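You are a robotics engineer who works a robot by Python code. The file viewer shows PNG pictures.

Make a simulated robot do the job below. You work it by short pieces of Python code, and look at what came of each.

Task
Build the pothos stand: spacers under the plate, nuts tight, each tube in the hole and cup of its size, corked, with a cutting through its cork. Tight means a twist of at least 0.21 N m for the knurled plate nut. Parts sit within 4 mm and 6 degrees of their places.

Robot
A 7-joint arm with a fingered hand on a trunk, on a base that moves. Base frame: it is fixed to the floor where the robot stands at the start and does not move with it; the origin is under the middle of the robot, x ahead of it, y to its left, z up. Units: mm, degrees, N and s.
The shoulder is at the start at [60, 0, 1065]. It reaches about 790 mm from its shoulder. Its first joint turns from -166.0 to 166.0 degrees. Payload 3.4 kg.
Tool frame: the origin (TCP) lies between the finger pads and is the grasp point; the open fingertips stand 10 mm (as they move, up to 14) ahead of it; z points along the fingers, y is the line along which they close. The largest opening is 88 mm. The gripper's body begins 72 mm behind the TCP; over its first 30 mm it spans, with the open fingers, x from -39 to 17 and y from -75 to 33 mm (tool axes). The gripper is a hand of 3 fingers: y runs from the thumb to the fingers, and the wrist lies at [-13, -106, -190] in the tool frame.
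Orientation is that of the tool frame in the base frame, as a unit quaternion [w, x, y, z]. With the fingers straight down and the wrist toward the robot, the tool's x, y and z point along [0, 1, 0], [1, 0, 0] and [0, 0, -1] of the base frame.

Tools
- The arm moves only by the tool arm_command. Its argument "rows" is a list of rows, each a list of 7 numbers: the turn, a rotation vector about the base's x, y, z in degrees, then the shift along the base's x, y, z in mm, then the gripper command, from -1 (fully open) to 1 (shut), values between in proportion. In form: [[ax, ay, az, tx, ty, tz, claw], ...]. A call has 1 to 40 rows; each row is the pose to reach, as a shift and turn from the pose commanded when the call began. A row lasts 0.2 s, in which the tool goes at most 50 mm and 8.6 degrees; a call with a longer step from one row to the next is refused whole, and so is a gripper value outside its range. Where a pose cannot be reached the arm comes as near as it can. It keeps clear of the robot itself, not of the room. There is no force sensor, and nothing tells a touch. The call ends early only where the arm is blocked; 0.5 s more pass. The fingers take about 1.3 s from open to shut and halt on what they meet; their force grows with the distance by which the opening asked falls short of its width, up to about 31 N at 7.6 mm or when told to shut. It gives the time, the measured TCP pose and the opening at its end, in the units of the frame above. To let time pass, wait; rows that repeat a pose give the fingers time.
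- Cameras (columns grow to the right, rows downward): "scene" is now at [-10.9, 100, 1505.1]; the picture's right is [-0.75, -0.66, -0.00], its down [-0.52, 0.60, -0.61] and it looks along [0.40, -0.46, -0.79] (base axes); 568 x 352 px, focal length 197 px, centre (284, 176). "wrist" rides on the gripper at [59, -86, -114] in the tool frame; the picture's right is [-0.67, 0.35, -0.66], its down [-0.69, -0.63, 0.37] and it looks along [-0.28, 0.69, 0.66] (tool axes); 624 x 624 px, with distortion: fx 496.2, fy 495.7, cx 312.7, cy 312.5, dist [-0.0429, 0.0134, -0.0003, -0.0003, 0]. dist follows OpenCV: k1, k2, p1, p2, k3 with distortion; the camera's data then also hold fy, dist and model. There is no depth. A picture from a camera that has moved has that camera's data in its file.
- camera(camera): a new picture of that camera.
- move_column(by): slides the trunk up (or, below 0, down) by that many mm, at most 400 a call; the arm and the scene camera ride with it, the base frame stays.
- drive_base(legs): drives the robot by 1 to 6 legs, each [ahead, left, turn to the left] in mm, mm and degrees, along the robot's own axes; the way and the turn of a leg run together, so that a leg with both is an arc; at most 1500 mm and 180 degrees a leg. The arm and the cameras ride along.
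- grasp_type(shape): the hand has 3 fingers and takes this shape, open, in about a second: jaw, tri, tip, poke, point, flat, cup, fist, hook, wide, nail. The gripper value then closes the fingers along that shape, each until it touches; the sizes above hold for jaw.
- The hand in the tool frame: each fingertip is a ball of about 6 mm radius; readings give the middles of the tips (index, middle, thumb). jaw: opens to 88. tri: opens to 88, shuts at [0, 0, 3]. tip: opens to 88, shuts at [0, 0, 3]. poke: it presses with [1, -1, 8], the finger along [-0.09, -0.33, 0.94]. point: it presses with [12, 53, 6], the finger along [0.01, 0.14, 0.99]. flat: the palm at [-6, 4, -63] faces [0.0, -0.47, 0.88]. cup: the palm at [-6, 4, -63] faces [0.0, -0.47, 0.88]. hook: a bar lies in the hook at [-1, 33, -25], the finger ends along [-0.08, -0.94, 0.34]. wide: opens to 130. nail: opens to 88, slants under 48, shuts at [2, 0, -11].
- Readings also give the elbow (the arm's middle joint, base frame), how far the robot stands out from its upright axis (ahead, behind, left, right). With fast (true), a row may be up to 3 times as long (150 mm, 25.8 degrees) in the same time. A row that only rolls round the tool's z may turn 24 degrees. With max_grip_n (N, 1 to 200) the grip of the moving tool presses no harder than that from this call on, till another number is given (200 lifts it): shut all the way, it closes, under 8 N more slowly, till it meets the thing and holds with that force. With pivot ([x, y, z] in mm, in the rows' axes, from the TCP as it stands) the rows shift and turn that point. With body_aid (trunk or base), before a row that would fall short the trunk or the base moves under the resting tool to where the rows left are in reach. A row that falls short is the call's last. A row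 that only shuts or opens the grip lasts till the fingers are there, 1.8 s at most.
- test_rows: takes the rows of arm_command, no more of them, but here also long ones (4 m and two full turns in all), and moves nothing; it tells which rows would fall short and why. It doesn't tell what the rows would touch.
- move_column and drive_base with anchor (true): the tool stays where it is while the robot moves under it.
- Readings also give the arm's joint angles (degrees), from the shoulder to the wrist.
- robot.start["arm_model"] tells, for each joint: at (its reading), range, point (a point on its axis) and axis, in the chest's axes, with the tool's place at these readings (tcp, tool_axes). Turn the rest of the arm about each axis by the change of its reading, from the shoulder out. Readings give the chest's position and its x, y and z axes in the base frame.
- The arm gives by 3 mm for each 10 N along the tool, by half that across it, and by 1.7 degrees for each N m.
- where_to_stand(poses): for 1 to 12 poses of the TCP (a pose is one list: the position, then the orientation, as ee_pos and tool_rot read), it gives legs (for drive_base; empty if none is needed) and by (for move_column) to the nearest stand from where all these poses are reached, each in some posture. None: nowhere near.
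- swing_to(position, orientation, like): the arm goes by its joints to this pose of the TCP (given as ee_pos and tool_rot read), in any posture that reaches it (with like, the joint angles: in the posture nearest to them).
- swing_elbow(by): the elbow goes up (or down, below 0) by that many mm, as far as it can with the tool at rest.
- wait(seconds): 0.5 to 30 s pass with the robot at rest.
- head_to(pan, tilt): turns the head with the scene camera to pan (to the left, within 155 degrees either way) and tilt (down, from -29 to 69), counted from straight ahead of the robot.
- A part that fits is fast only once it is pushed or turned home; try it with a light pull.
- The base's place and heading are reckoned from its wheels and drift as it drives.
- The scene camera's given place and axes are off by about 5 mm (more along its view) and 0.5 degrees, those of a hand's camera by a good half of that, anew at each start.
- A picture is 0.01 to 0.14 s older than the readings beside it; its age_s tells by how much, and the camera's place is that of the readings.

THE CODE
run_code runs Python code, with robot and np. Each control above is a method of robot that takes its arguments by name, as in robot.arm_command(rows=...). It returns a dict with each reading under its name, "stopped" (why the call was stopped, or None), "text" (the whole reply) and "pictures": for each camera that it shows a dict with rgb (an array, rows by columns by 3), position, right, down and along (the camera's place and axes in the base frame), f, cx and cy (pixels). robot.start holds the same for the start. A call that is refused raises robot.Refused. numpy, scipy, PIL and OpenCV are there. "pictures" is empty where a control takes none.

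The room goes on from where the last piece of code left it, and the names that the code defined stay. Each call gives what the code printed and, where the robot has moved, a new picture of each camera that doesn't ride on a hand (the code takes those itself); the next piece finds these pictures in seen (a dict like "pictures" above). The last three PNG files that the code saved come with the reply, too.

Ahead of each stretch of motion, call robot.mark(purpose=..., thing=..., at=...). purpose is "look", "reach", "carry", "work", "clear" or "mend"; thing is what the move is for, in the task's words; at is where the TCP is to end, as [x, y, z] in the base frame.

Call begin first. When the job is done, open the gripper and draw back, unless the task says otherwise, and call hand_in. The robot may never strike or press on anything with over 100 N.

Request:
begin()

```text
The code runs in /workdir/runs/start0.
clock: 0.0
ee_pos: [137.9, -340.9, 1135.8]
tool_rot: [0.001, 0.707, 0.707, 0.001]
grip_width: 87.5
shape: jaw
fingertips: [[5.1, 49.4, 1.4], [-8.9, 50.3, 2.6], [-0.1, -50.2, 0.7]]
joint angles: [-8.3, -23.3, -84.7, 94.5, 13.1, 79.3, -79.2]
elbow: [-35.0, -50.7, 1303.2]
trunk travel left (down, up): [-538.0, 52.0]
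robot x, y, heading: [0.0, -1.1, -0.1]
stands out: [245.0, 245.0, 237.0, 394.0]
chest position: [-0.8, -0.3, 1064.7]
chest axes: [[1.0, 0.0, 0.0011], [0.0, 1.0, 0.0], [-0.0011, 0.0, 1.0]]
head pan, tilt: [-48.9, 52.2]
at 0 s; pictures: scene
```

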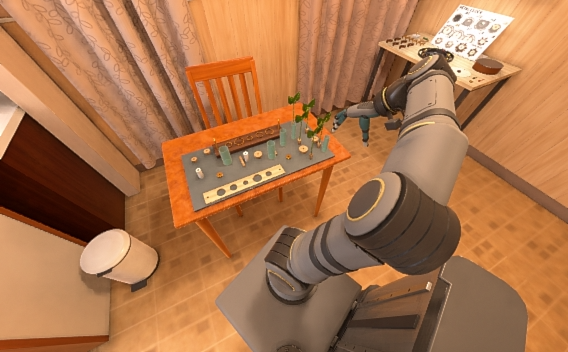

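```python
import cv2, numpy as np, json
from PIL import Image
s=robot.start
print({k:v for k,v in s.items() if k!='pictures'})
p=s['pictures']['scene']
print({k:v for k,v in p.items() if k!='rgb'})
im=p['rgb']
Image.fromarray(im[70:240,150:370]).resize((1320,1020),Image.LANCZOS).save('a.png')
w=robot.camera(camera='wrist')
print(w['text'])
Image.fromarray(w['pictures']['wrist']['rgb']).save('b.png')
print({k:v for k,v in w['pictures']['wrist'].items() if k!='rgb'})
```

```text
{'stopped': None, 'text': 'clock: 0.0\nee_pos: [137.9, -340.9, 1135.8]\ntool_rot: [0.001, 0.707, 0.707, 0.001]\ngrip_width: 87.5\nshape: jaw\nfingertips: [[5.1, 49.4, 1.4], [-8.9, 50.3, 2.6], [-0.1, -50.2, 0.7]]\njoint angles: [-8.3, -23.3, -84.7, 94.5, 13.1, 79.3, -79.2]\nelbow: [-35.0, -50.7, 1303.2]\ntrunk travel left (down, up): [-538.0, 52.0]\nrobot x, y, heading: [0.0, -1.1, -0.1]\nstands out: [245.0, 245.0, 237.0, 394.0]\nchest position: [-0.8, -0.3, 1064.7]\nchest axes: [[1.0, 0.0, 0.0011], [0.0, 1.0, 0.0], [-0.0011, 0.0, 1.0]]\nhead pan, tilt: [-48.9, 52.2]', 'clock': 0.0, 'ee_pos': [137.9, -340.9, 1135.8], 'tool_rot': [0.001, 0.707, 0.707, 0.001], 'grip_width': 87.5, 'shape': 'jaw', 'fingertips': [[5.1, 49.4, 1.4], [-8.9, 50.3, 2.6], [-0.1, -50.2, 0.7]], 'joint angles': [-8.3, -23.3, -84.7, 94.5, 13.1, 79.3, -79.2], 'elbow': [-35.0, -50.7, 1303.2], 'trunk travel left (down, up)': [-538.0, 52.0], 'robot x, y, heading': [0.0, -1.1, -0.1], 'stands out': [245.0, 245.0, 237.0, 394.0], 'chest position': [-0.8, -0.3, 1064.7], 'chest axes': [[1.0, 0.0, 0.0011], [0.0, 1.0, 0.0], [-0.0011, 0.0, 1.0]], 'head pan, tilt': [-48.9, 52.2], 'arm_model': {'at': [-8.3, -23.25, -84.73, 94.47, 13.12, 79.33, -79.22], 'range': [[-164.0, 164.0], [-84.0, 118.0], [-147.0, 147.0], [2.0, 147.0], [-164.0, 164.0], [-115.0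, 115.0], [-172.0, 172.0]], 'point': [[61.0, 0.0, -153.2], [61.2, 0.0, 0.3], [30.7, -4.5, 72.1], [-32.5, -48.2, 240.9], [-19.7, -148.7, 268.8], [34.6, -352.7, 261.3], [76.7, -352.9, 205.3]], 'axis': [[-0.0011, 0.0, -1.0], [-0.1444, 0.9895, 0.0002], [-0.3896, -0.057, 0.9192], [0.8925, 0.223, 0.3921], [0.257, -0.9658, -0.0357], [0.785, 0.187, 0.5906], [0.6015, -0.0021, -0.7989]], 'slides': [False, False, False, False, False, False, False], 'tcp': [140.5, -340.5, 71.4], 'tool_axes': [[0.0012, 1.0, -0.0017], [1.0, -0.0012, -0.0004], [-0.0004, -0.0017, -1.0]]}}
{'position': array([ -10.9,  100. , 1505.1]), 'right': array([-0.7533, -0.6576, -0.0008]), 'down': array([-0.519 ,  0.5953, -0.6133]), 'along': array([ 0.4038, -0.4616, -0.7898]), 'f': 197.1, 'cx': 284.0, 'cy': 176.0, 'age_s': 0.045}
taken
{'position': array([  52.7, -281.1, 1250.4]), 'right': array([ 0.3452, -0.6696,  0.6577]), 'down': array([-0.6304, -0.6845, -0.3661]), 'along': array([ 0.6953, -0.2883, -0.6584]), 'f': 496.2, 'cx': 312.7, 'cy': 312.5, 'fy': 495.7, 'dist': array([-0.0429,  0.0134, -0.0003, -0.0003,  0.    ]), 'model': 'radial', 'age_s': 0.031}
at 0 s; pictures: a.png, b.png
```

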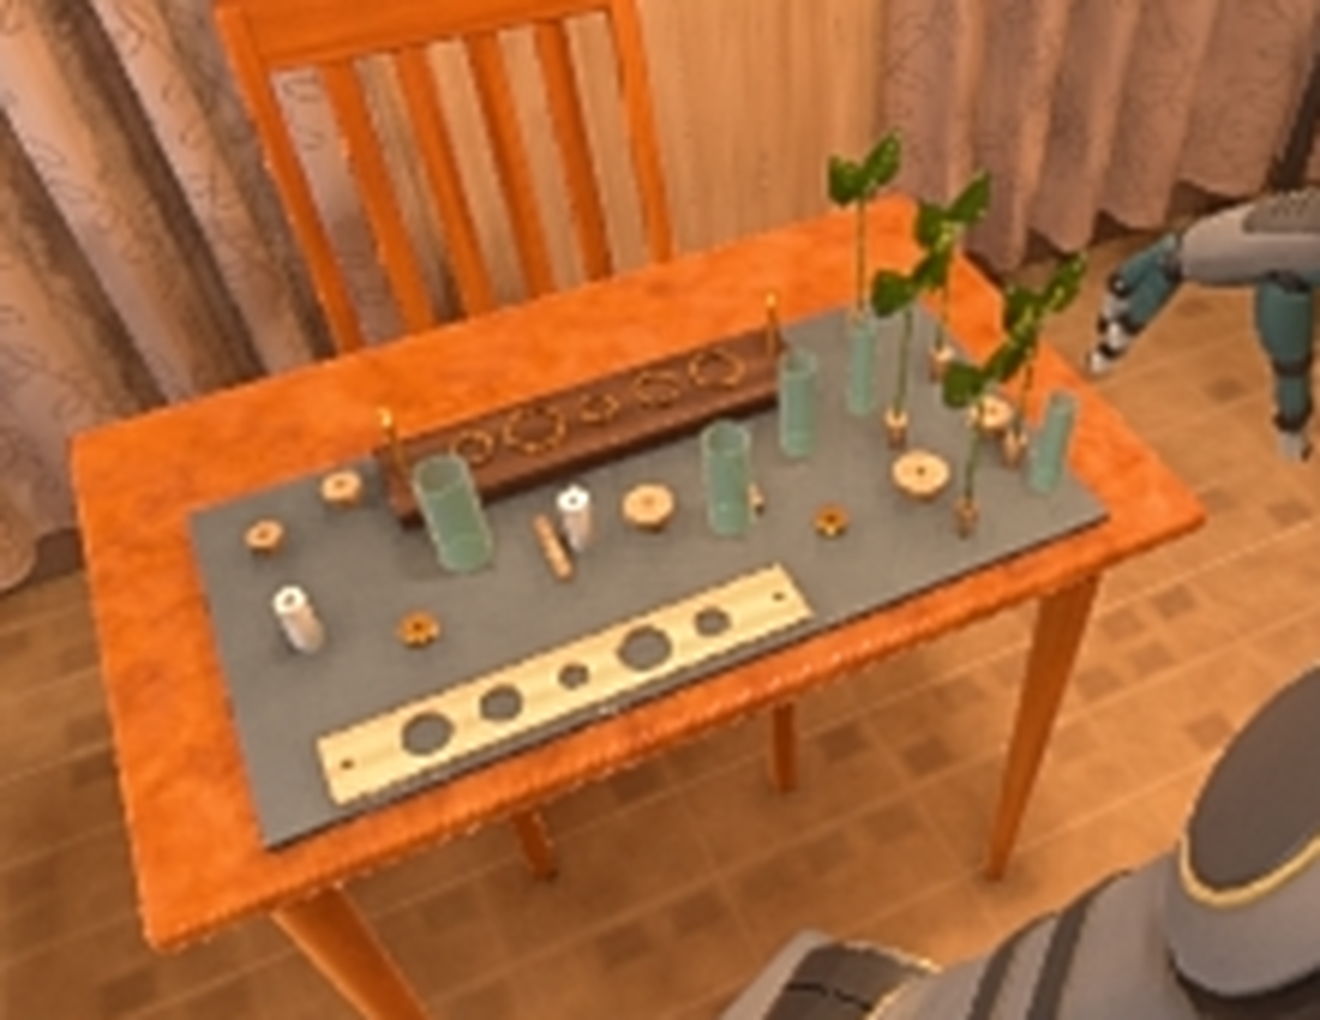

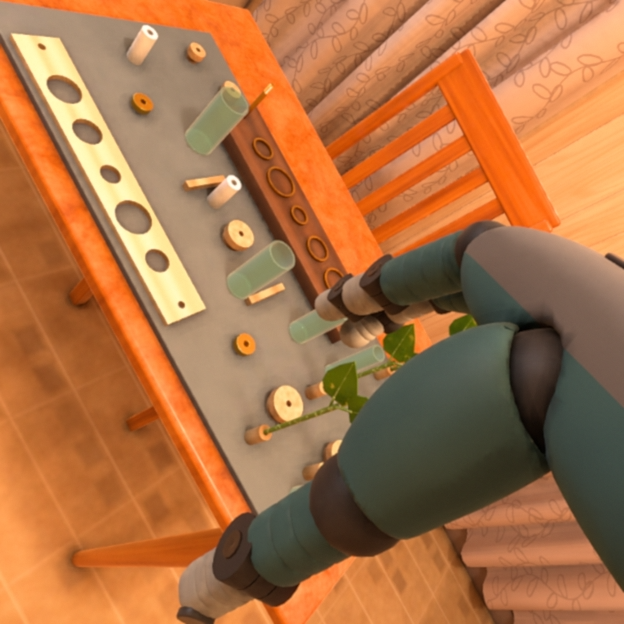

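```python
from scipy.spatial.transform import Rotation as Rot
def ray(p,u,v):
    f=p['f']; fy=p.get('fy',f)
    if 'dist' in p:
        K=np.array([[f,0,p['cx']],[0,fy,p['cy']],[0,0,1]])
        x,y=cv2.undistortPoints(np.array([[[u,v]]],float),K,np.array(p['dist'],float))[0,0]
    else:
        x=(u-p['cx'])/f; y=(v-p['cy'])/fy
    d=np.array(p['along'])+x*np.array(p['right'])+y*np.array(p['down'])
    return np.array(p['position'],float), d/np.linalg.norm(d)
def onz(p,u,v,z):
    o,d=ray(p,u,v); return o+d*(z-o[2])/d[2]
def proj(p,P):
    P=np.atleast_2d(np.array(P,float))-p['position']
    z=P@p['along']; x=P@p['right']/z; y=P@p['down']/z
    if 'dist' in p:
        k1,k2,p1,p2,k3=p['dist']; r2=x*x+y*y; g=1+k1*r2+k2*r2*r2+k3*r2**3
        x,y=x*g+2*p1*x*y+p2*(r2+2*x*x), y*g+p1*(r2+2*y*y)+2*p2*x*y
    return np.stack([x*p['f']+p['cx'],y*p.get('fy',p['f'])+p['cy']],1)
def tri(obs):
    A=np.zeros((3,3));b=np.zeros(3)
    for p,u,v in obs:
        o,d=ray(p,u,v); M=np.eye(3)-np.outer(d,d); A+=M;b+=M@o
    X=np.linalg.solve(A,b)
    return X,[np.round(proj(p,X)[0]-[u,v],1) for p,u,v in obs]
def crop(p,x0,y0,x1,y1,s,name,grid=None):
    im=p['rgb'] if isinstance(p,dict) else p
    c=cv2.resize(im[y0:y1,x0:x1],None,fx=s,fy=s,interpolation=cv2.INTER_CUBIC)
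    c=np.ascontiguousarray(c)
    if grid:
        for x in range((x0//grid+1)*grid,x1,grid):
            X=int((x-x0+.5)*s); cv2.line(c,(X,0),(X,8),(0,255,255),1); cv2.putText(c,str(x),(X-12,20),0,.4,(0,255,255),1)
        for y in range((y0//grid+1)*grid,y1,grid):
            Y=int((y-y0+.5)*s); cv2.line(c,(0,Y),(8,Y),(0,255,255),1); cv2.putText(c,str(y),(10,Y+4),0,.4,(0,255,255),1)
    Image.fromarray(c).save(name)
S0=s['pictures']['scene']; W0=w['pictures']['wrist']
crop(W0,0,0,400,340,3,'a.png',20)
crop(W0,150,230,500,520,4,'b.png',20)
crop(S0,170,85,350,220,8,'c.png',10)
```

```text
at 0 s; pictures: a.png, b.png, c.png
```

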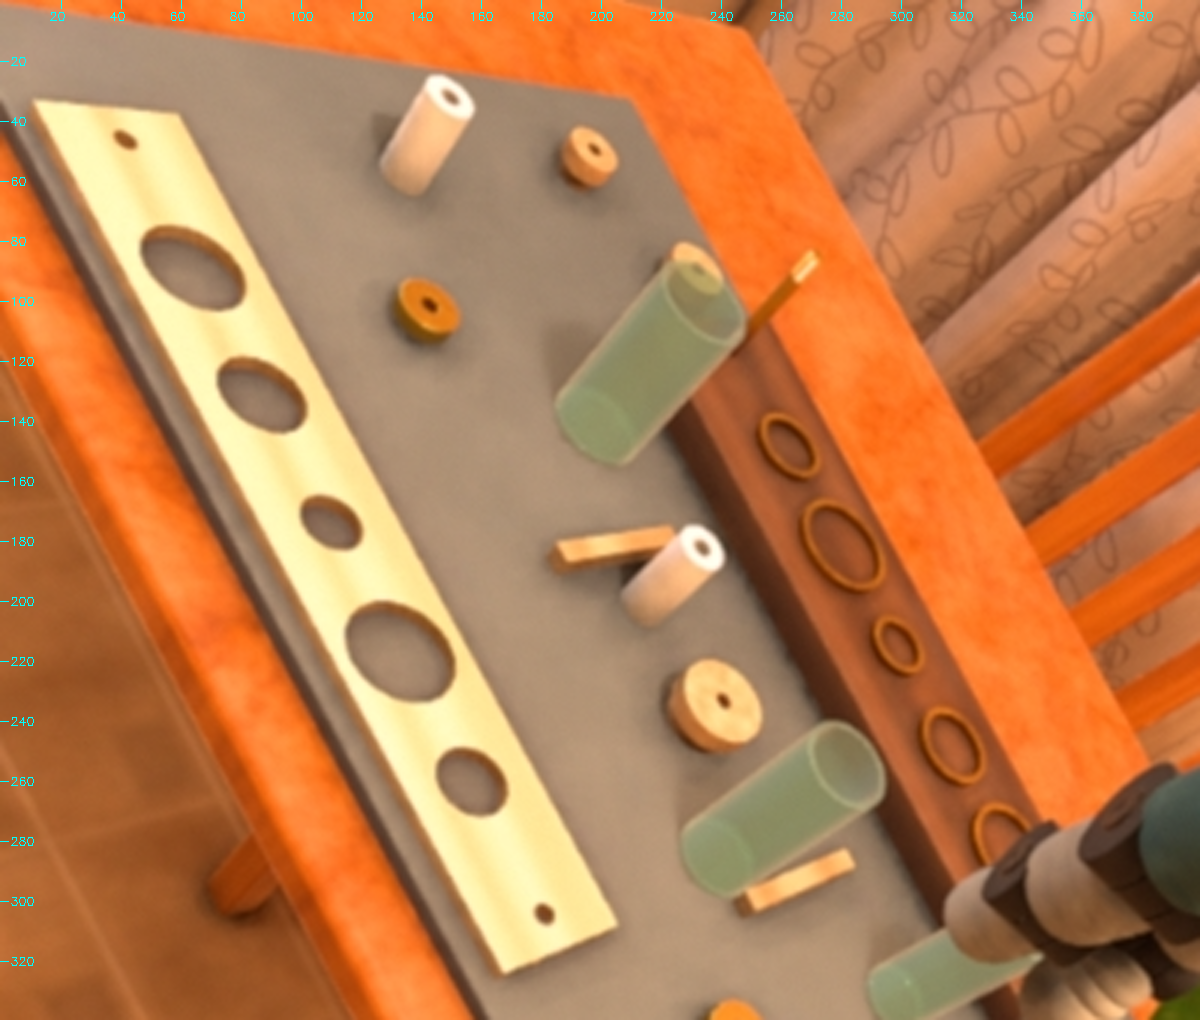

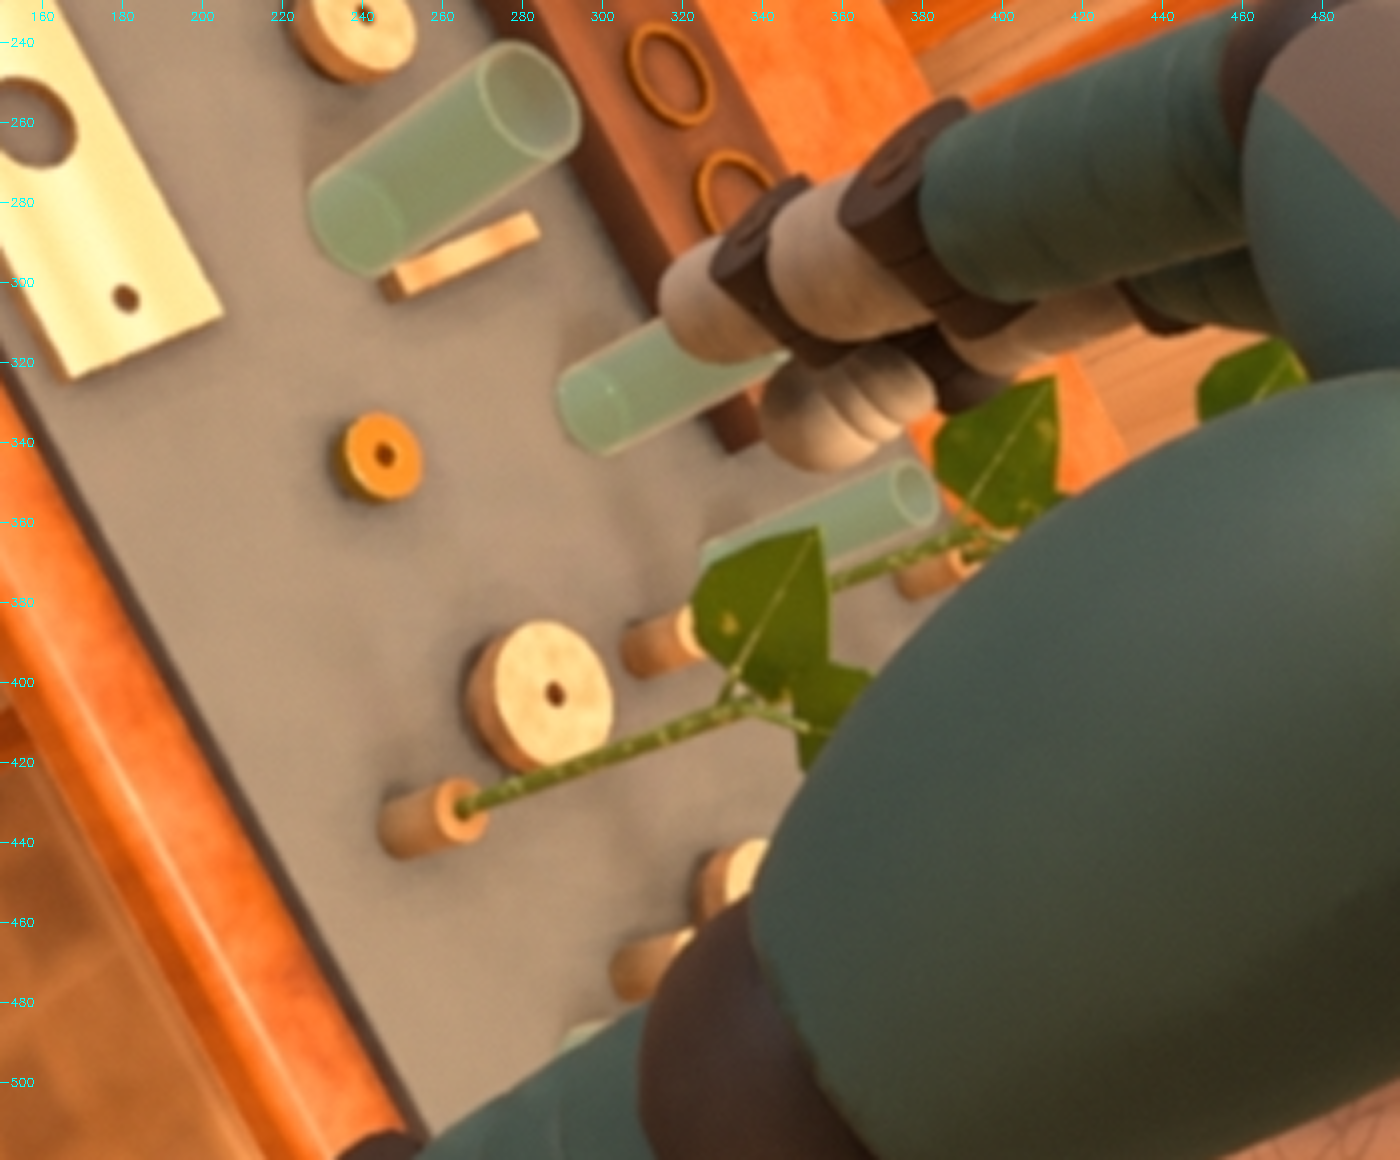

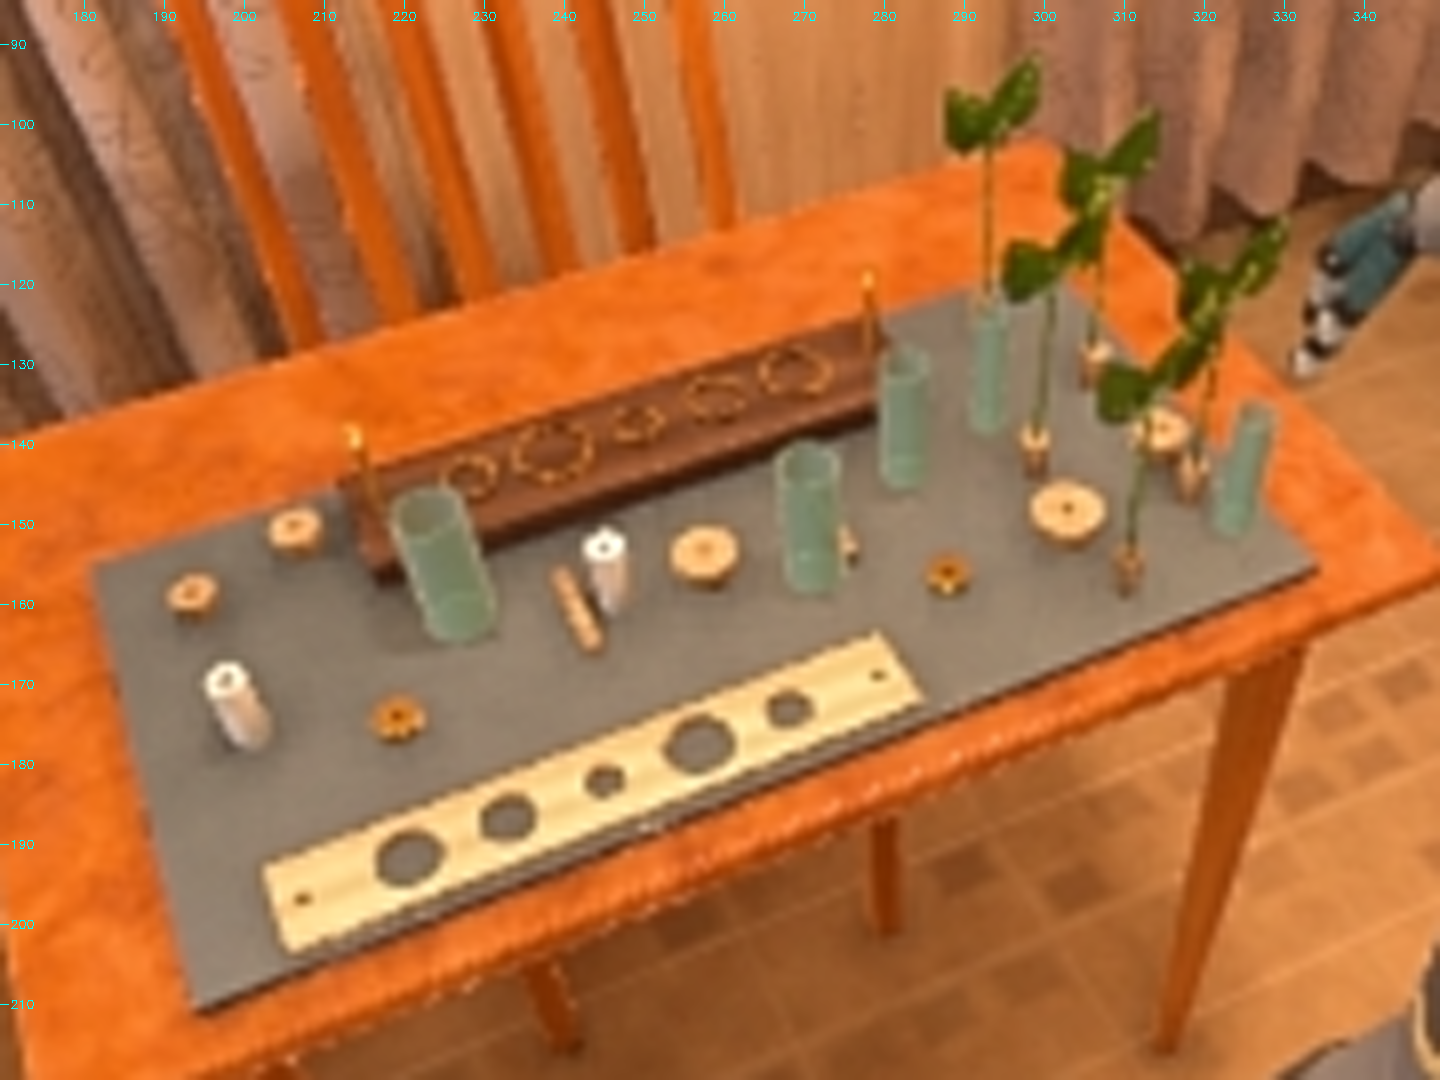

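```python
def cw(X,Y): return (X/3-.5,Y/3-.5)
def cb(X,Y): return (150+X/4-.5,230+Y/4-.5)
def cs(X,Y): return (170+X/8-.5,85+Y/8-.5)
pts={
'pl_holeL':(cw(125,140),cs(303,899)),
'pl_holeR':(cw(544,914),cs(879,676)),
'pl_c1':(cw(33,100),cs(292,953)),
'pl_c2':(cw(179,114),cs(262,869)),
'pl_c3':(cw(618,925),cs(877,631)),
'pl_c4':(cw(503,974),cs(924,700)),
'sp1':(cw(450,97),cs(227,680)),
'sp2':(cw(702,548),cs(604,547)),
'nut1':(cw(429,305),cs(398,716)),
'nut2':(cb(385,455),cs(948,572)),
'corkA':(cw(595,149),cs(192,593)),
'corkC':(cw(723,700),cs(705,550)),
'corkD':(cb(555,694),cs(1068,508)),
'matc':(cw(632,98),cs(91,567)),
'tabc':(cw(745,30),cs(0,0)),
'rodL':(cw(812,255),cs(351,428)),
'cup2':(cw(789,445),cs(468,475)),
'cup5':(cw(843,545),cs(553,451)),
'cup1':(cw(897,645),cs(637,423)),
'cup3':(cw(952,745),cs(716,397)),
'tube5top':(cw(703,303),cs(426,510)),
'tube4top':(cw(846,765),cs(808,460)),
'tube1top':(cb(912,493),cs(990,315)),
'hold1':(cb(461,809),cs(1129,556)),
}
for k,(a,b) in pts.items():
    X,e=tri([(W0,*a),(S0,*b)]); print(k,X.round(1),e)
```

```text
pl_holeL [531.  -20.7 784.5] [array([-0.5,  0.2]), array([-0.1, -0.1])]
pl_holeR [ 399.5 -336.9  785.5] [array([ 1.2, -0.7]), array([0.1, 0.3])]
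pl_c1 [507.5   2.6 786.4] [array([-1.4,  0.6]), array([-0.2, -0.4])]
pl_c2 [564.5 -17.7 783.6] [array([-0.5,  0.3]), array([-0.1, -0.1])]
pl_c3 [ 423.5 -362.5  783.7] [array([ 2.5, -1.3]), array([0.3, 0.6])]
pl_c4 [ 366.2 -339.4  787.3] [array([ 1.4, -0.9]), array([0.2, 0.3])]
sp1 [652.4 -71.5 825.3] [array([-0.2,  0.1]), array([-0. , -0.1])]
sp2 [ 572.8 -281.7  821.2] [array([ 0.7, -0.2]), array([0. , 0.2])]
nut1 [ 588.9 -129.8  789.4] [array([0.1, 0. ]), array([0., 0.])]
nut2 [ 422.4 -427.   786.6] [array([ 1.6, -0.8]), array([0.1, 0.4])]
corkA [ 758.9 -105.4  794. ] [array([-0.3,  0.1]), array([-0. , -0.1])]
corkC [ 543.5 -334.6  796. ] [array([ 1.5, -0.6]), array([0.1, 0.4])]
corkD [ 393.1 -510.6  797.7] [array([ 2.5, -1.3]), array([0.2, 0.7])]
matc [850.8 -82.3 773.6] [array([-0.8,  0.3]), array([-0.1, -0.3])]
tabc [ 682.1 -149.6 1060.2] [array([ 68.6, -82.6]), array([20.1, 29.4])]
rodL [ 718.  -220.9  872.1] [array([ 0.4, -0.1]), array([0. , 0.1])]
cup2 [ 699.8 -275.9  804.6] [array([ 1.4, -0.4]), array([0.1, 0.4])]
cup5 [ 678.8 -328.6  802.3] [array([ 1.1, -0.3]), array([0.1, 0.3])]
cup1 [ 654.8 -381.3  804. ] [array([ 1.7, -0.5]), array([0.1, 0.5])]
cup3 [ 634.9 -434.6  802.6] [array([ 2. , -0.6]), array([0.1, 0.6])]
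tube5top [ 633.7 -209.1  865.8] [array([ 1. , -0.3]), array([0.1, 0.3])]
tube4top [ 491.8 -379.6  868.9] [array([ 2.9, -1.1]), array([0.1, 0.8])]
tube1top [ 507.4 -566.4  857.2] [array([ 2.6, -0.6]), array([0. , 0.7])]
hold1 [ 335.  -495.5  806.3] [array([ 2. , -1.3]), array([0.2, 0.5])]
at 0 s; pictures: none, as the robot has not moved
```

```python
from scipy.optimize import least_squares
AM=s['arm_model']
q0=np.array(AM['at']); RNG=np.array(AM['range']); PT=np.array(AM['point']); AX=np.array(AM['axis']); AX/=np.linalg.norm(AX,axis=1)[:,None]
TCP0=np.array(AM['tcp']); R0=np.array(AM['tool_axes']).T
def rod(a,t):
    K=np.array([[0,-a[2],a[1]],[a[2],0,-a[0]],[-a[1],a[0],0]]); return np.eye(3)+np.sin(t)*K+(1-np.cos(t))*K@K
def fk(q,full=False):
    R=np.eye(3);t=np.zeros(3);P=[];A=[]
    for i in range(7):
        P.append(R@PT[i]+t);A.append(R@AX[i])
        Ri=rod(AX[i],np.radians(q[i]-q0[i])); t=t+R@(PT[i]-Ri@PT[i]); R=R@Ri
    if full: return R@TCP0+t,R@R0,np.array(P),np.array(A)
    return R@TCP0+t,R@R0
MID=RNG.mean(1);HALF=(RNG[:,1]-RNG[:,0])/2
def ik(p,R,q,it=150,ns=0.3):
    q=np.array(q,float)
    for k in range(it):
        t,Rc,P,A=fk(q,True)
        e=np.r_[(p-t)/200,Rot.from_matrix(R@Rc.T).as_rotvec()]
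        J=np.r_[np.cross(A,t-P).T/200,A.T]
        Ji=J.T@np.linalg.inv(J@J.T+1e-3*np.eye(6))
        g=-((q-MID)/HALF)**5*ns*(k<it-20)
        dq=Ji@e+(np.eye(7)-Ji@J)@g
        m=np.abs(dq).max()
        if m>.3:dq*=.3/m
        q=np.clip(q+np.degrees(dq),RNG[:,0],RNG[:,1])
    t,Rc=fk(q)
    return q,np.linalg.norm(p-t)+200*Rot.from_matrix(R@Rc.T).magnitude()
U=np.array([399.5-531,-336.9+20.7,0]);U/=np.linalg.norm(U);V=np.cross([0,0,1],U);print(U,V,np.degrees(np.arctan2(V[1],V[0])))
def uv(P): P=np.array(P); return np.array([P@U,P@V,P[2]]).round(1)
for n,(a,b,z) in dict(legR=(315.3,215.5,0),legL=(230,256,0),tabNL=(176,227,772),tabNR=(350.5,156,772),tabFL=(162,143,772),tabFR=(301,103,772),matNL=(194,210,778),matNR=(334,155,778),
   t1=(*cs(988,420),778),t2=(*cs(1230,525),778),t3=(*cs(903,475),778),h1=(*cs(1127,585),778),h2=(*cs(1190,492),778),h3=(*cs(1035,468),778),h4=(*cs(1097,378),778),h5=(*cs(988,325),778),
   corkB=(*cs(294,524),796),corkE=(*cs(1160,427),796),st1a=(*cs(562,572),785),st1b=(*cs(594,645),785),st2=(*cs(850,548),785),chairL=(186,68,1000),chairR=(252,58,1000)).items():
    print(n,uv(onz(S0,a,b,z)))
```

```text
[-0.38399326 -0.92333589  0.        ] [ 0.92333589 -0.38399326  0.        ] -22.581255070792235
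legR [477.9 508.7   0. ]
legL [-257.2  508.3    0. ]
tabNL [-328.4  423.   772. ]
tabNR [525.4 427.4 772. ]
tabFL [-328.4  958.2  772. ]
tabFR [534.9 959.9 772. ]
matNL [-249.5  463.5  778. ]
matNR [449.6 466.4 778. ]
t1 [326.7 680.2 778. ]
t2 [419.9 520.1 778. ]
t3 [250.1 656.8 778. ]
h1 [332.4 504.1 778. ]
h2 [413.1 557.8 778. ]
h3 [332.4 623.6 778. ]
h4 [416.6 685.3 778. ]
h5 [375.3 771.9 778. ]
corkB [-124.4  770.4  796. ]
corkE [416.4 604.8 796. ]
st1a [ 16.2 665.7 785. ]
st1b [ 14.2 599.1 785. ]
st2 [187.1 604.5 785. ]
chairL [ -68.7 1242.  1000. ]
chairR [ 312.8 1201.8 1000. ]
at 0 s; pictures: none, as the robot has not moved
```

```python
def Rz(a): return Rot.from_euler('z',a,degrees=True).as_matrix()
def Ry(a): return Rot.from_euler('y',a,degrees=True).as_matrix()
def Rx(a): return Rot.from_euler('x',a,degrees=True).as_matrix()
RD=np.array([[0,1,0],[1,0,0],[0,0,-1.]]).T   # robot-aligned frame: x ahead
RS=np.array([[0,0,1],[0,-1,0],[1,0,0.]]).T   # side grasp: x up, z ahead
keys=[('sp1',-184,630,815,0),('rodL',-72,748,920,0),('rodL-',-72,748,858,-60),('rodL+',-72,748,858,60),('rodR-',271,750,858,-60),('rodR+',271,750,858,60),
('plate180',-14,498,785,180),('plate0',-14,498,785,0),('p90',40,600,920,90),('p-90',40,600,920,-90),('pl_on',100,750,850,0),('pl_on180',100,750,850,180),('nut2',232,554,788,0),('corkA',-194,741,795,0),('t2',420,520,860,0),('corkE',416,605,795,0),('tubehi',215,750,990,0)]
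side=[('h1',332,504,870),('h2',413,558,870),('h5',375,772,870),('cL',-14,750,1060),('cR',215,750,1060),('cLlo',-14,750,930)]
def best(p,R):
    out=[]
    for qs in [q0,[0,20,0,90,0,60,0],[-30,20,-40,90,40,60,-90],[30,20,40,90,-40,60,90],[-30,40,-60,90,60,-40,0]]:
        q,e=ik(p,R,qs,80)
        out.append((e>2,np.max(np.abs(q-MID)/HALF),e,q))
    out.sort(key=lambda a:(a[0],a[1] if not a[0] else a[2])); return out[0]
for u0,v0,zc in [(100,170,1065),(100,230,1065),(100,230,1000),(100,230,1110)]:
    print(u0,v0,zc)
    for n,u,v,z,yaw in keys:
        b=best(np.array([v-v0,-(u-u0),z-zc]),Rz(yaw)@RD); print('  ',n,round(b[2]),round(b[1],2),b[3].round())
    for n,u,v,z in side:
        b=best(np.array([v-v0,-(u-u0),z-zc]),RS); print('  S',n,round(b[2]),round(b[1],2),b[3].round())
```

```text
100 170 1065
   sp1 0 0.46 [-71.  46. -33. 105. -29.  10.  79.]
   rodL 0 0.26 [-30.  33. -11.  93. -22.  21.  41.]
   rodL- 0 0.55 [-59.  72. -59.  64.  21.  61.  81.]
   rodL+ 0 0.39 [ 12.  52.  31.  81.  12.  30. -66.]
   rodR- 0 0.37 [-20.  54. -43.  87.   7.  26.  52.]
   rodR+ 0 0.58 [ 42.  68.  28.  49.  12.  66. -95.]
   plate180 0 0.74 [  31.   71.   61.  105.  -43.   78. -128.]
   plate0 60 1.0 [  42.   61.   61.  147. -140.   68.  126.]
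   p90 0 0.5 [ 65.  51.  74. 110. -15.  52. -80.]
   p-90 0 0.57 [-79.  48. -70. 107.  10.  63.  99.]
   pl_on 0 0.38 [  8.  37.   8. 102. -33.   4.  28.]
   pl_on180 54 1.0 [  -1.   90.   44.    2.  136. -115.    3.]
   nut2 0 0.87 [ 81.  43.  46. 137.   4. -16. -55.]
   corkA 0 0.43 [-48.  61. -20.  74. -21.  19.  60.]
   t2 0 0.55 [ 18.  43. -51. 112. -90. -60.  59.]
   corkE 0 0.5 [ 19.  57. -40.  97. -82. -52.  64.]
   tubehi 0 0.25 [ 20.  24.   4.  92.  18.  29. -30.]
  S h1 0 0.92 [ 108.   75.   28.  142.  127.   86. -133.]
  S h2 0 0.83 [ 102.   73.   35.  126.  136.   74. -124.]
  S h5 0 0.59 [ 15.  67. -12.  94.  18. -68.  95.]
  S cL 0 0.55 [-62.  38. -34. 107.  88. -63.  54.]
  S cR 0 0.69 [-34.  29. -38. 124.  44. -55.  82.]
  S cLlo 0 0.57 [-56.  60. -26. 100.  89. -66.  69.]
100 230 1065
   sp1 0 0.57 [-86.  43. -40. 116. -34.   9.  92.]
   rodL 0 0.48 [  6.  27.  35. 109. -70.  29.  80.]
   rodL- 0 0.5 [-74.  68. -63.  85.  23.  54.  80.]
   rodL+ 0 0.41 [ 19.  43.  36. 100.  17.  21. -71.]
   rodR- 0 0.42 [-19.  41. -37. 105. -19.  18.  71.]
   rodR+ 0 0.52 [ 68.  70.  61.  75. -22.  58. -82.]
   plate180 0 0.7 [  35.   69.   62.  120.  -44.   70. -121.]
   plate0 206 1.0 [  43.   57.   61.  147. -142.   75.  136.]
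   p90 0 0.7 [  64.   22.   60.  125.   23.   49. -111.]
   p-90 0 0.67 [ 83. -50.  99. 121.  15.  62.  96.]
   pl_on 0 0.61 [  6.  28.   4. 118.   2.  -3.  -5.]
   pl_on180 0 0.98 [  13.   80.   48.   35.  -40.  113. -166.]
   nut2 5 1.0 [ -28.   60.  -61.  147.  132.   71. -132.]
   corkA 0 0.41 [-60.  54. -27.  91. -23.  13.  70.]
   t2 0 0.6 [ 23.  40. -53. 118. -93. -63.  51.]
   corkE 0 0.49 [ 22.  53. -42. 107. -81. -56.  54.]
   tubehi 0 0.47 [ 22.  13.   2. 108.  27.  26. -41.]
  S h1 0 0.96 [ 116.   70.   18.  144.  114.   86. -127.]
  S h2 0 0.78 [ 108.   68.   28.  131.  127.   77. -118.]
  S h5 0 0.67 [ 16.  64. -14. 107.  15. -77. 100.]
  S cL 0 0.63 [-73.  31. -37. 120.  89. -68.  58.]
  S cR 0 0.88 [-41.  20. -43. 139.  41. -61.  84.]
  S cLlo 0 0.59 [-65.  56. -27. 112.  92. -68.  75.]
100 230 1000
   sp1 0 0.59 [-63.  24. -16. 117. -58.  25. 102.]
   rodL 0 0.43 [ 21.  23.  53. 106. -60.  38.  67.]
   rodL- 0 0.52 [-75.  60. -66.  84.  18.  60.  78.]
   rodL+ 0 0.41 [ 15.  32.  31.  99.  24.  30. -70.]
   rodR- 0 0.41 [-15.  29. -32. 104. -27.  28.  71.]
   rodR+ 0 0.56 [ 69.  63.  64.  74. -18.  64. -79.]
   plate180 0 0.7 [  41.   61.   72.  122.  -36.   77. -121.]
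   plate0 414 1.0 [ -80.  -70.  -78.  147. -119.   70.  100.]
   p90 0 0.68 [  42.    4.   35.  121.   38.   66. -116.]
   p-90 0 0.61 [ 77. -44.  89. 118.   8.  70.  96.]
   pl_on 0 0.6 [ 37.  22.  39. 118. -57.  12.  48.]
   pl_on180 23 1.0 [  10.   72.   40.   34.  -31.  115. -168.]
   nut2 48 1.0 [ -36.   32.  -77.  147.  110.   52. -130.]
   corkA 0 0.41 [-55.  43. -20.  93. -32.  21.  71.]
   t2 0 0.62 [  13.   33.  -65.  117. -102.  -67.   60.]
   corkE 0 0.55 [ 16.  44. -50. 109. -90. -58.  62.]
   tubehi 0 0.37 [ 17.   8.  -3. 102.  21.  37. -33.]
  S h1 90 1.0 [100.  45.  13. 147. -53. -96.  67.]
  S h2 0 0.91 [ 107.   50.   31.  140.  135.   77. -110.]
  S h5 0 0.63 [ 15.  50. -16. 115.  12. -72.  99.]
  S cL 0 0.62 [-76.  20. -40. 119.  88. -70.  47.]
  S cR 0 0.87 [-47.   2. -49. 138.  43. -57.  65.]
  S cLlo 0 0.59 [-69.  43. -32. 118.  91. -67.  68.]
100 230 1110
   sp1 0 0.54 [-57.  44.  -9. 113.  88. -23. -40.]
   rodL 0 0.49 [-65.  39. -48. 110.  51.  11. -15.]
   rodL- 0 0.55 [-72.  72. -60.  83.  25.  51.  82.]
   rodL+ 0 0.41 [ 20.  52.  37.  99.  11.  16. -70.]
   rodR- 0 0.4 [-20.  49. -38. 104. -12.  13.  69.]
   rodR+ 0 0.57 [ 66.  74.  58.  73. -22.  55. -85.]
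   plate180 0 0.71 [  31.   74.   55.  116.  -49.   66. -122.]
   plate0 99 1.0 [  27.   68.   44.  147. -153.   80.  143.]
   p90 0 0.71 [  54.   28.   49.  126.   24.   43. -116.]
   p-90 0 0.66 [-84.  40. -62. 122.   1.  53. 113.]
   pl_on 0 0.58 [  5.  36.   4. 117.   1. -10.  -4.]
   pl_on180 0 0.98 [  11.   86.   47.   30.  -42.  110. -168.]
   nut2 0 0.94 [ -23.   68.  -51.  143.  142.   73. -136.]
   corkA 0 0.46 [-62.  63. -30.  87. -16.   9.  68.]
   t2 0 0.58 [ 28.  46. -46. 117. -86. -62.  44.]
   corkE 0 0.48 [ 25.  60. -38. 104. -75. -55.  49.]
   tubehi 0 0.51 [ 29.  18.  10. 111.  30.  18. -46.]
  S h1 0 0.84 [ 115.   81.   16.  135.  111.   86. -129.]
  S h2 0 0.75 [ 107.   78.   26.  123.  123.   78. -119.]
  S h5 0 0.69 [ 17.  73. -13. 100.  16. -80. 100.]
  S cL 0 0.61 [-70.  40. -34. 119.  90. -67.  65.]
  S cR 0 0.86 [-36.  31. -38. 137.  42. -65.  93.]
  S cLlo 0 0.6 [-62.  64. -24. 107.  93. -69.  79.]
at 0 s; pictures: none, as the robot has not moved
```

```python
robot.mark(purpose='reach',thing='the pothos stand parts on the table',at=[105,-520,1136])
r=robot.drive_base(legs=[[122,-143,-22.6]])
print(r['text'])
r=robot.head_to(pan=-12,tilt=56)
print(r['text'])
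W1=robot.camera(camera='wrist')['pictures']['wrist']; S1=robot.camera(camera='scene')['pictures']['scene']
Image.fromarray(W1['rgb']).save('a.png')
crop(S1,164,96,404,256,6,'b.png',10)
```

```text
clock: 1.9
ee_pos: [81.2, -535.3, 1135.3]
tool_rot: [0.002, 0.837, 0.547, 0.0]
grip_width: 87.6
shape: jaw
fingertips: [[5.1, 49.4, 1.4], [-8.9, 50.3, 2.6], [-0.1, -50.2, 0.7]]
joint angles: [-8.3, -23.3, -84.8, 94.5, 13.1, 79.3, -79.2]
elbow: [41.0, -199.8, 1306.2]
trunk travel left (down, up): [-538.0, 52.0]
robot x, y, heading: [90.8, -167.7, -23.5]
stands out: [280.0, 269.0, 276.0, 394.0]
chest position: [88.5, -167.3, 1063.2]
chest axes: [[0.9166, -0.3997, 0.001], [0.3997, 0.9166, 0.0001], [-0.0009, 0.0003, 1.0]]
head pan, tilt: [-48.9, 52.2]
clock: 3.3
ee_pos: [81.3, -535.0, 1135.3]
tool_rot: [0.002, 0.837, 0.547, 0.0]
grip_width: 87.6
shape: jaw
fingertips: [[5.1, 49.4, 1.4], [-8.9, 50.3, 2.6], [-0.1, -50.2, 0.7]]
joint angles: [-8.3, -23.3, -84.8, 94.5, 13.1, 79.3, -79.2]
elbow: [41.0, -199.8, 1306.2]
trunk travel left (down, up): [-538.0, 52.0]
robot x, y, heading: [90.8, -167.5, -23.4]
stands out: [280.0, 269.0, 276.0, 394.0]
chest position: [88.4, -166.9, 1063.2]
chest axes: [[0.9168, -0.3994, 0.0011], [0.3994, 0.9168, 0.0], [-0.001, 0.0005, 1.0]]
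head pan, tilt: [-12.0, 55.9]
at 3 s; pictures: scene, a.png, b.png
```

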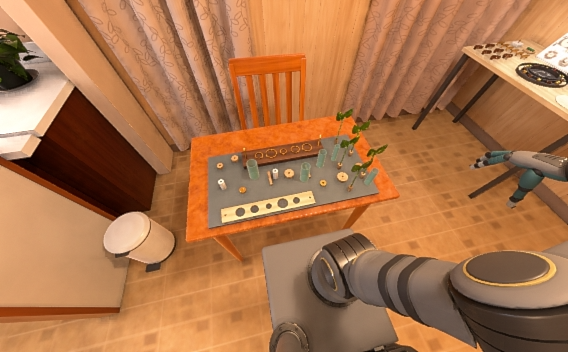

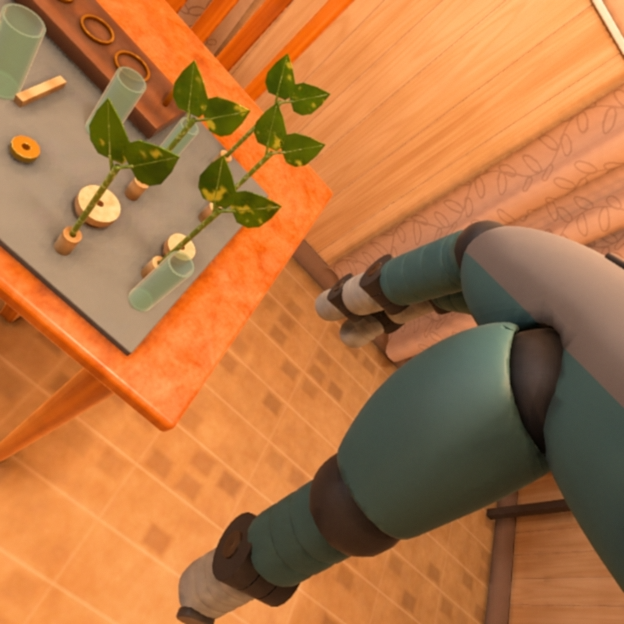

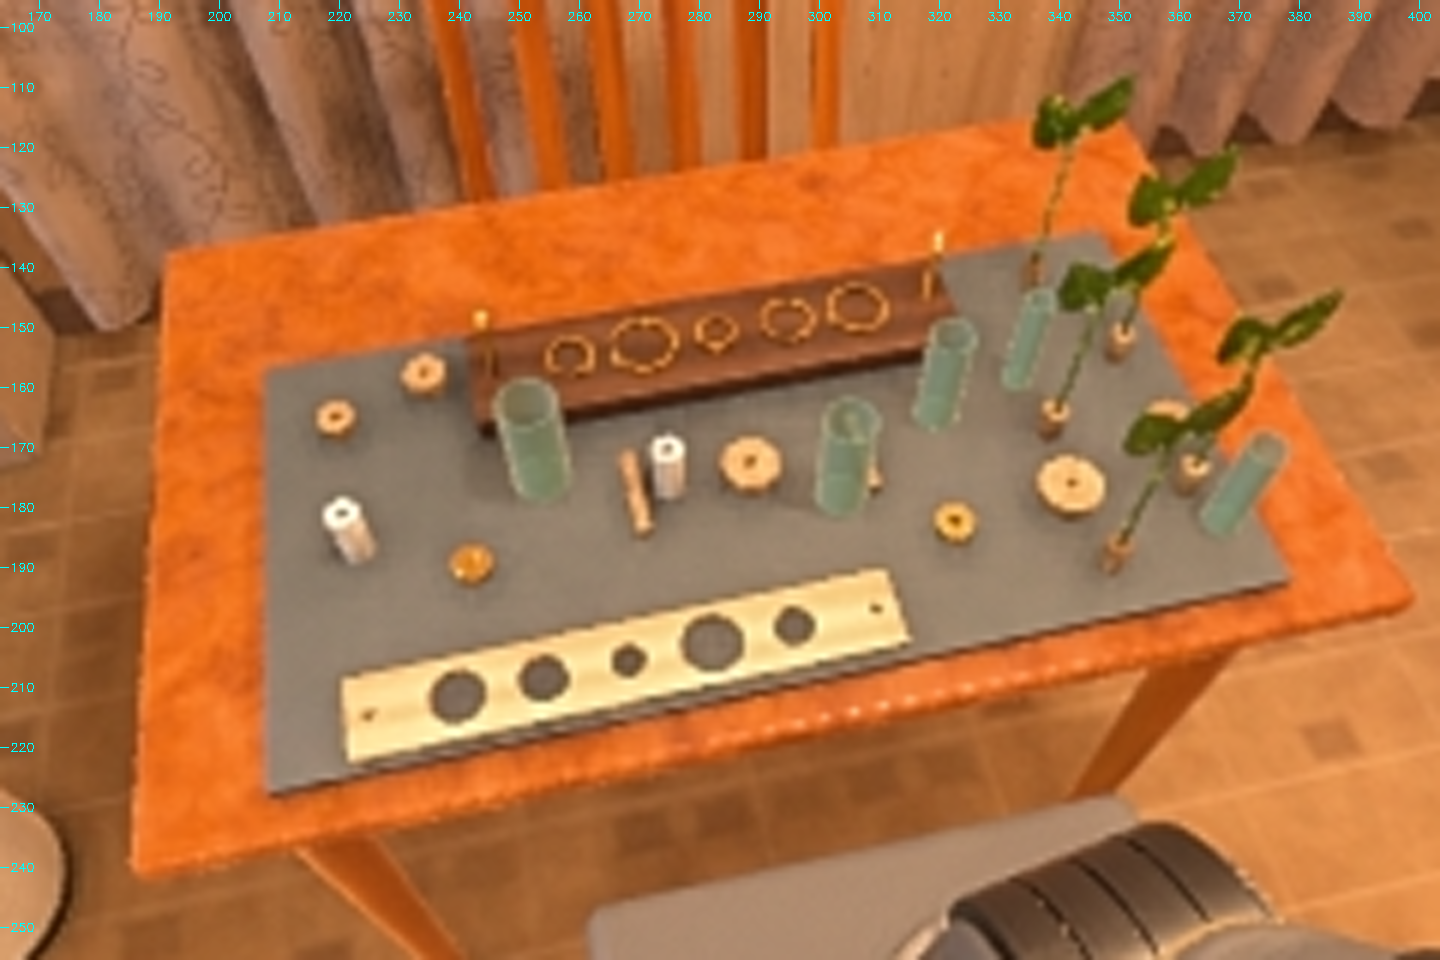

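```python
import pickle,time
from scipy.spatial.transform import Slerp
from scipy.interpolate import PchipInterpolator
B=np.array([U,V,[0,0,1.]]).T     # table frame -> base frame
def toT(p):
    q=dict(p)
    for k in ['position','right','down','along']: q[k]=B.T@np.array(p[k],float)
    return q
def pose_of(r):
    w_,x,y,z=r['tool_rot']; return B.T@np.array(r['ee_pos'],float), B.T@Rot.from_quat([x,y,z,w_]).as_matrix()
DOWN=np.array([[-1,0,0],[0,1,0],[0,0,-1.]]).T
def Rd(yaw=0): return Rz(yaw)@DOWN
class St: pass
st=St(); st.r=r; st.p,st.R=pose_of(r); st.g=-1.0; st.open=88.
PICS=[]; LOG=[]
def gw(width): return float(np.clip(1-2*width/st.open,-1,1))
def mark(purpose,thing,at): robot.mark(purpose=purpose,thing=thing,at=[float(x) for x in (B@np.array(at,float)).round(1)])
def show(r=None):
    r=r or st.r; p,R=pose_of(r)
    print('t',r['clock'],'p',p.round(1),'dp',(p-st.p).round(1),'dR',np.degrees(Rot.from_matrix(R@st.R.T).as_rotvec()).round(2),'w',r['grip_width'],'q',np.round(r['joint angles']),'stop',r['stopped'])
def path(wps,vmax=45,amax=8.0,ease=True):
    # wps: list of (p,R,g); smooth curve through them, sampled in rows
    P=[st.p];RR=[st.R];G=[st.g]
    for w_ in wps:
        P.append(np.array(w_[0],float)); RR.append(w_[1] if len(w_)>1 and w_[1] is not None else RR[-1]); G.append(w_[2] if len(w_)>2 and w_[2] is not None else G[-1])
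    P=np.array(P); rv=[np.zeros(3)]
    for R in RR[1:]:
        v=Rot.from_matrix(R@RR[0].T).as_rotvec(); n=np.linalg.norm(v)
        if n>1e-6:
            v2=v*(n-2*np.pi)/n
            if np.linalg.norm(v2-rv[-1])<np.linalg.norm(v-rv[-1]): v=v2
        rv.append(v)
    rv=np.degrees(np.array(rv))
    d=np.maximum(np.maximum(np.linalg.norm(np.diff(P,axis=0),axis=1)/vmax,np.linalg.norm(np.diff(rv,axis=0),axis=1)/amax),1e-3)
    t=np.r_[0,np.cumsum(d)]; Y=np.c_[rv,P-P[0],G]
    tt=np.linspace(0,t[-1],600); YY=PchipInterpolator(t,Y)(tt)
    c=np.r_[0,np.cumsum(np.maximum(np.maximum(np.linalg.norm(np.diff(YY[:,3:6],axis=0),axis=1)/vmax,np.linalg.norm(np.diff(YY[:,:3],axis=0),axis=1)/amax),1e-7))]
    L=c[-1]; n=max(1,int(np.ceil(L+(1.2 if ease and L>1.5 else 0))))
    wgt=np.ones(n)
    if ease and L>1.5: wgt[0]=.5; wgt[-1]=.3
    sN=np.cumsum(wgt)/wgt.sum()*L
    return np.array([[np.interp(x,c,YY[:,j]) for j in range(7)] for x in sN])
def rowsB(Y): return [[float(x) for x in np.r_[B@y[:3],B@y[3:6],np.clip(y[6],-1,1)]] for y in Y]
def send(Y,quiet=False,**kw):
    r=robot.arm_command(rows=rowsB(Y),**kw); y=Y[-1]
    st.p=st.p+y[3:6]; st.R=Rot.from_rotvec(np.radians(y[:3])).as_matrix()@st.R; st.g=float(y[6]); st.r=r
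    LOG.append((st.p.copy(),st.R.copy(),r['text']))
    if r['stopped']: print(r['text'])
    if not quiet: show(r)
    return r
def go(*wps,vmax=45,amax=8.0,ease=True,quiet=False,**kw): return send(path(wps,vmax,amax,ease),quiet,**kw)
def test(*wps,vmax=45,amax=8.0): print(robot.test_rows(rows=rowsB(path(wps,vmax,amax)))['text'])
def grip(g,**kw): return send(np.array([[0,0,0,0,0,0,g]],float),**kw)
def snap(name=None):
    r=robot.camera(camera='wrist'); p=toT(r['pictures']['wrist'])
    p['tp'],p['tR']=pose_of(st.r); p['cp'],p['cR']=st.p.copy(),st.R.copy(); p['tips']=np.array(st.r['fingertips']); p['i']=len(PICS); PICS.append(p)
    if name: Image.fromarray(cv2.resize(p['rgb'],None,fx=2,fy=2,interpolation=cv2.INTER_CUBIC)).save(name)
    print('pic',p['i']); return p
def scene(name='s.png',box=(194,96,394,236),sc=6):
    p=toT(robot.camera(camera='scene')['pictures']['scene'])
    if name: crop(p,*box,sc,name)
    return p
print(st.p,st.R.round(3))
S1T=toT(S1)
p=snap()
print(p['tR'].T@(p['position']-p['tp']),[ (p['tR'].T@p[k]).round(4) for k in ['right','down','along']])
test(((380,520,1090),Rd(0),-1),((200,600,1000),Rd(0),-1),((40,637,880),Rd(0),-1))
```

```text
[ 462.76605095  280.50360441 1135.3       ] [[-1.     0.019  0.002]
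 [ 0.019  1.     0.003]
 [-0.002  0.003 -1.   ]]
pic 0
[  57.01892152  -85.42547955 -114.71176937] [array([-0.6692,  0.3502, -0.6553]), array([-0.6866, -0.6286,  0.3652]), array([-0.284 ,  0.6944,  0.6612])]
every row is in reach
fingertips at the last pose, as now bent (base frame): [[621.0, -296.0, 878.0], [616.0, -309.0, 877.0], [527.0, -263.0, 880.0]]
at 3 s; pictures: scene
```

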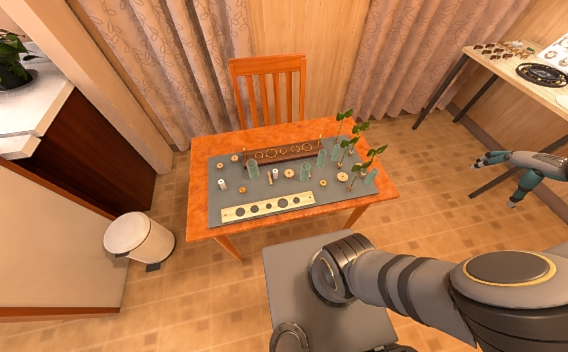

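```python
for i in range(4):
    c=robot.camera(camera='wrist'); print(c['pictures']['wrist']['position'],c['pictures']['wrist']['along'],[k for k in c.keys()])
print(W1['position'],W1['along'])
p0,R0_=pose_of(s); W0T=toT(W0)
print(R0_.T@(W0T['position']-p0),[ (R0_.T@W0T[k]).round(4) for k in ['right','down','along']])
crop(W1,0,0,350,370,3.5,'a.png',20)
```

```text
[  25.7 -448.1 1249.6] [ 0.5234 -0.5411 -0.6582] ['stopped', 'text', 'taken', 'pictures']
[  25.7 -448.1 1249.6] [ 0.5234 -0.5411 -0.6582] ['stopped', 'text', 'taken', 'pictures']
[  25.7 -448.1 1249.6] [ 0.5234 -0.5411 -0.6582] ['stopped', 'text', 'taken', 'pictures']
[  25.7 -448.1 1249.6] [ 0.5234 -0.5411 -0.6582] ['stopped', 'text', 'taken', 'pictures']
[  25.7 -448.1 1249.6] [ 0.5234 -0.5411 -0.6582]
[  59.8         -84.87547304 -114.84055937] [array([-0.6696,  0.3471, -0.6567]), array([-0.6845, -0.6314,  0.3643]), array([-0.2883,  0.6934,  0.6604])]
at 3 s; pictures: a.png
```

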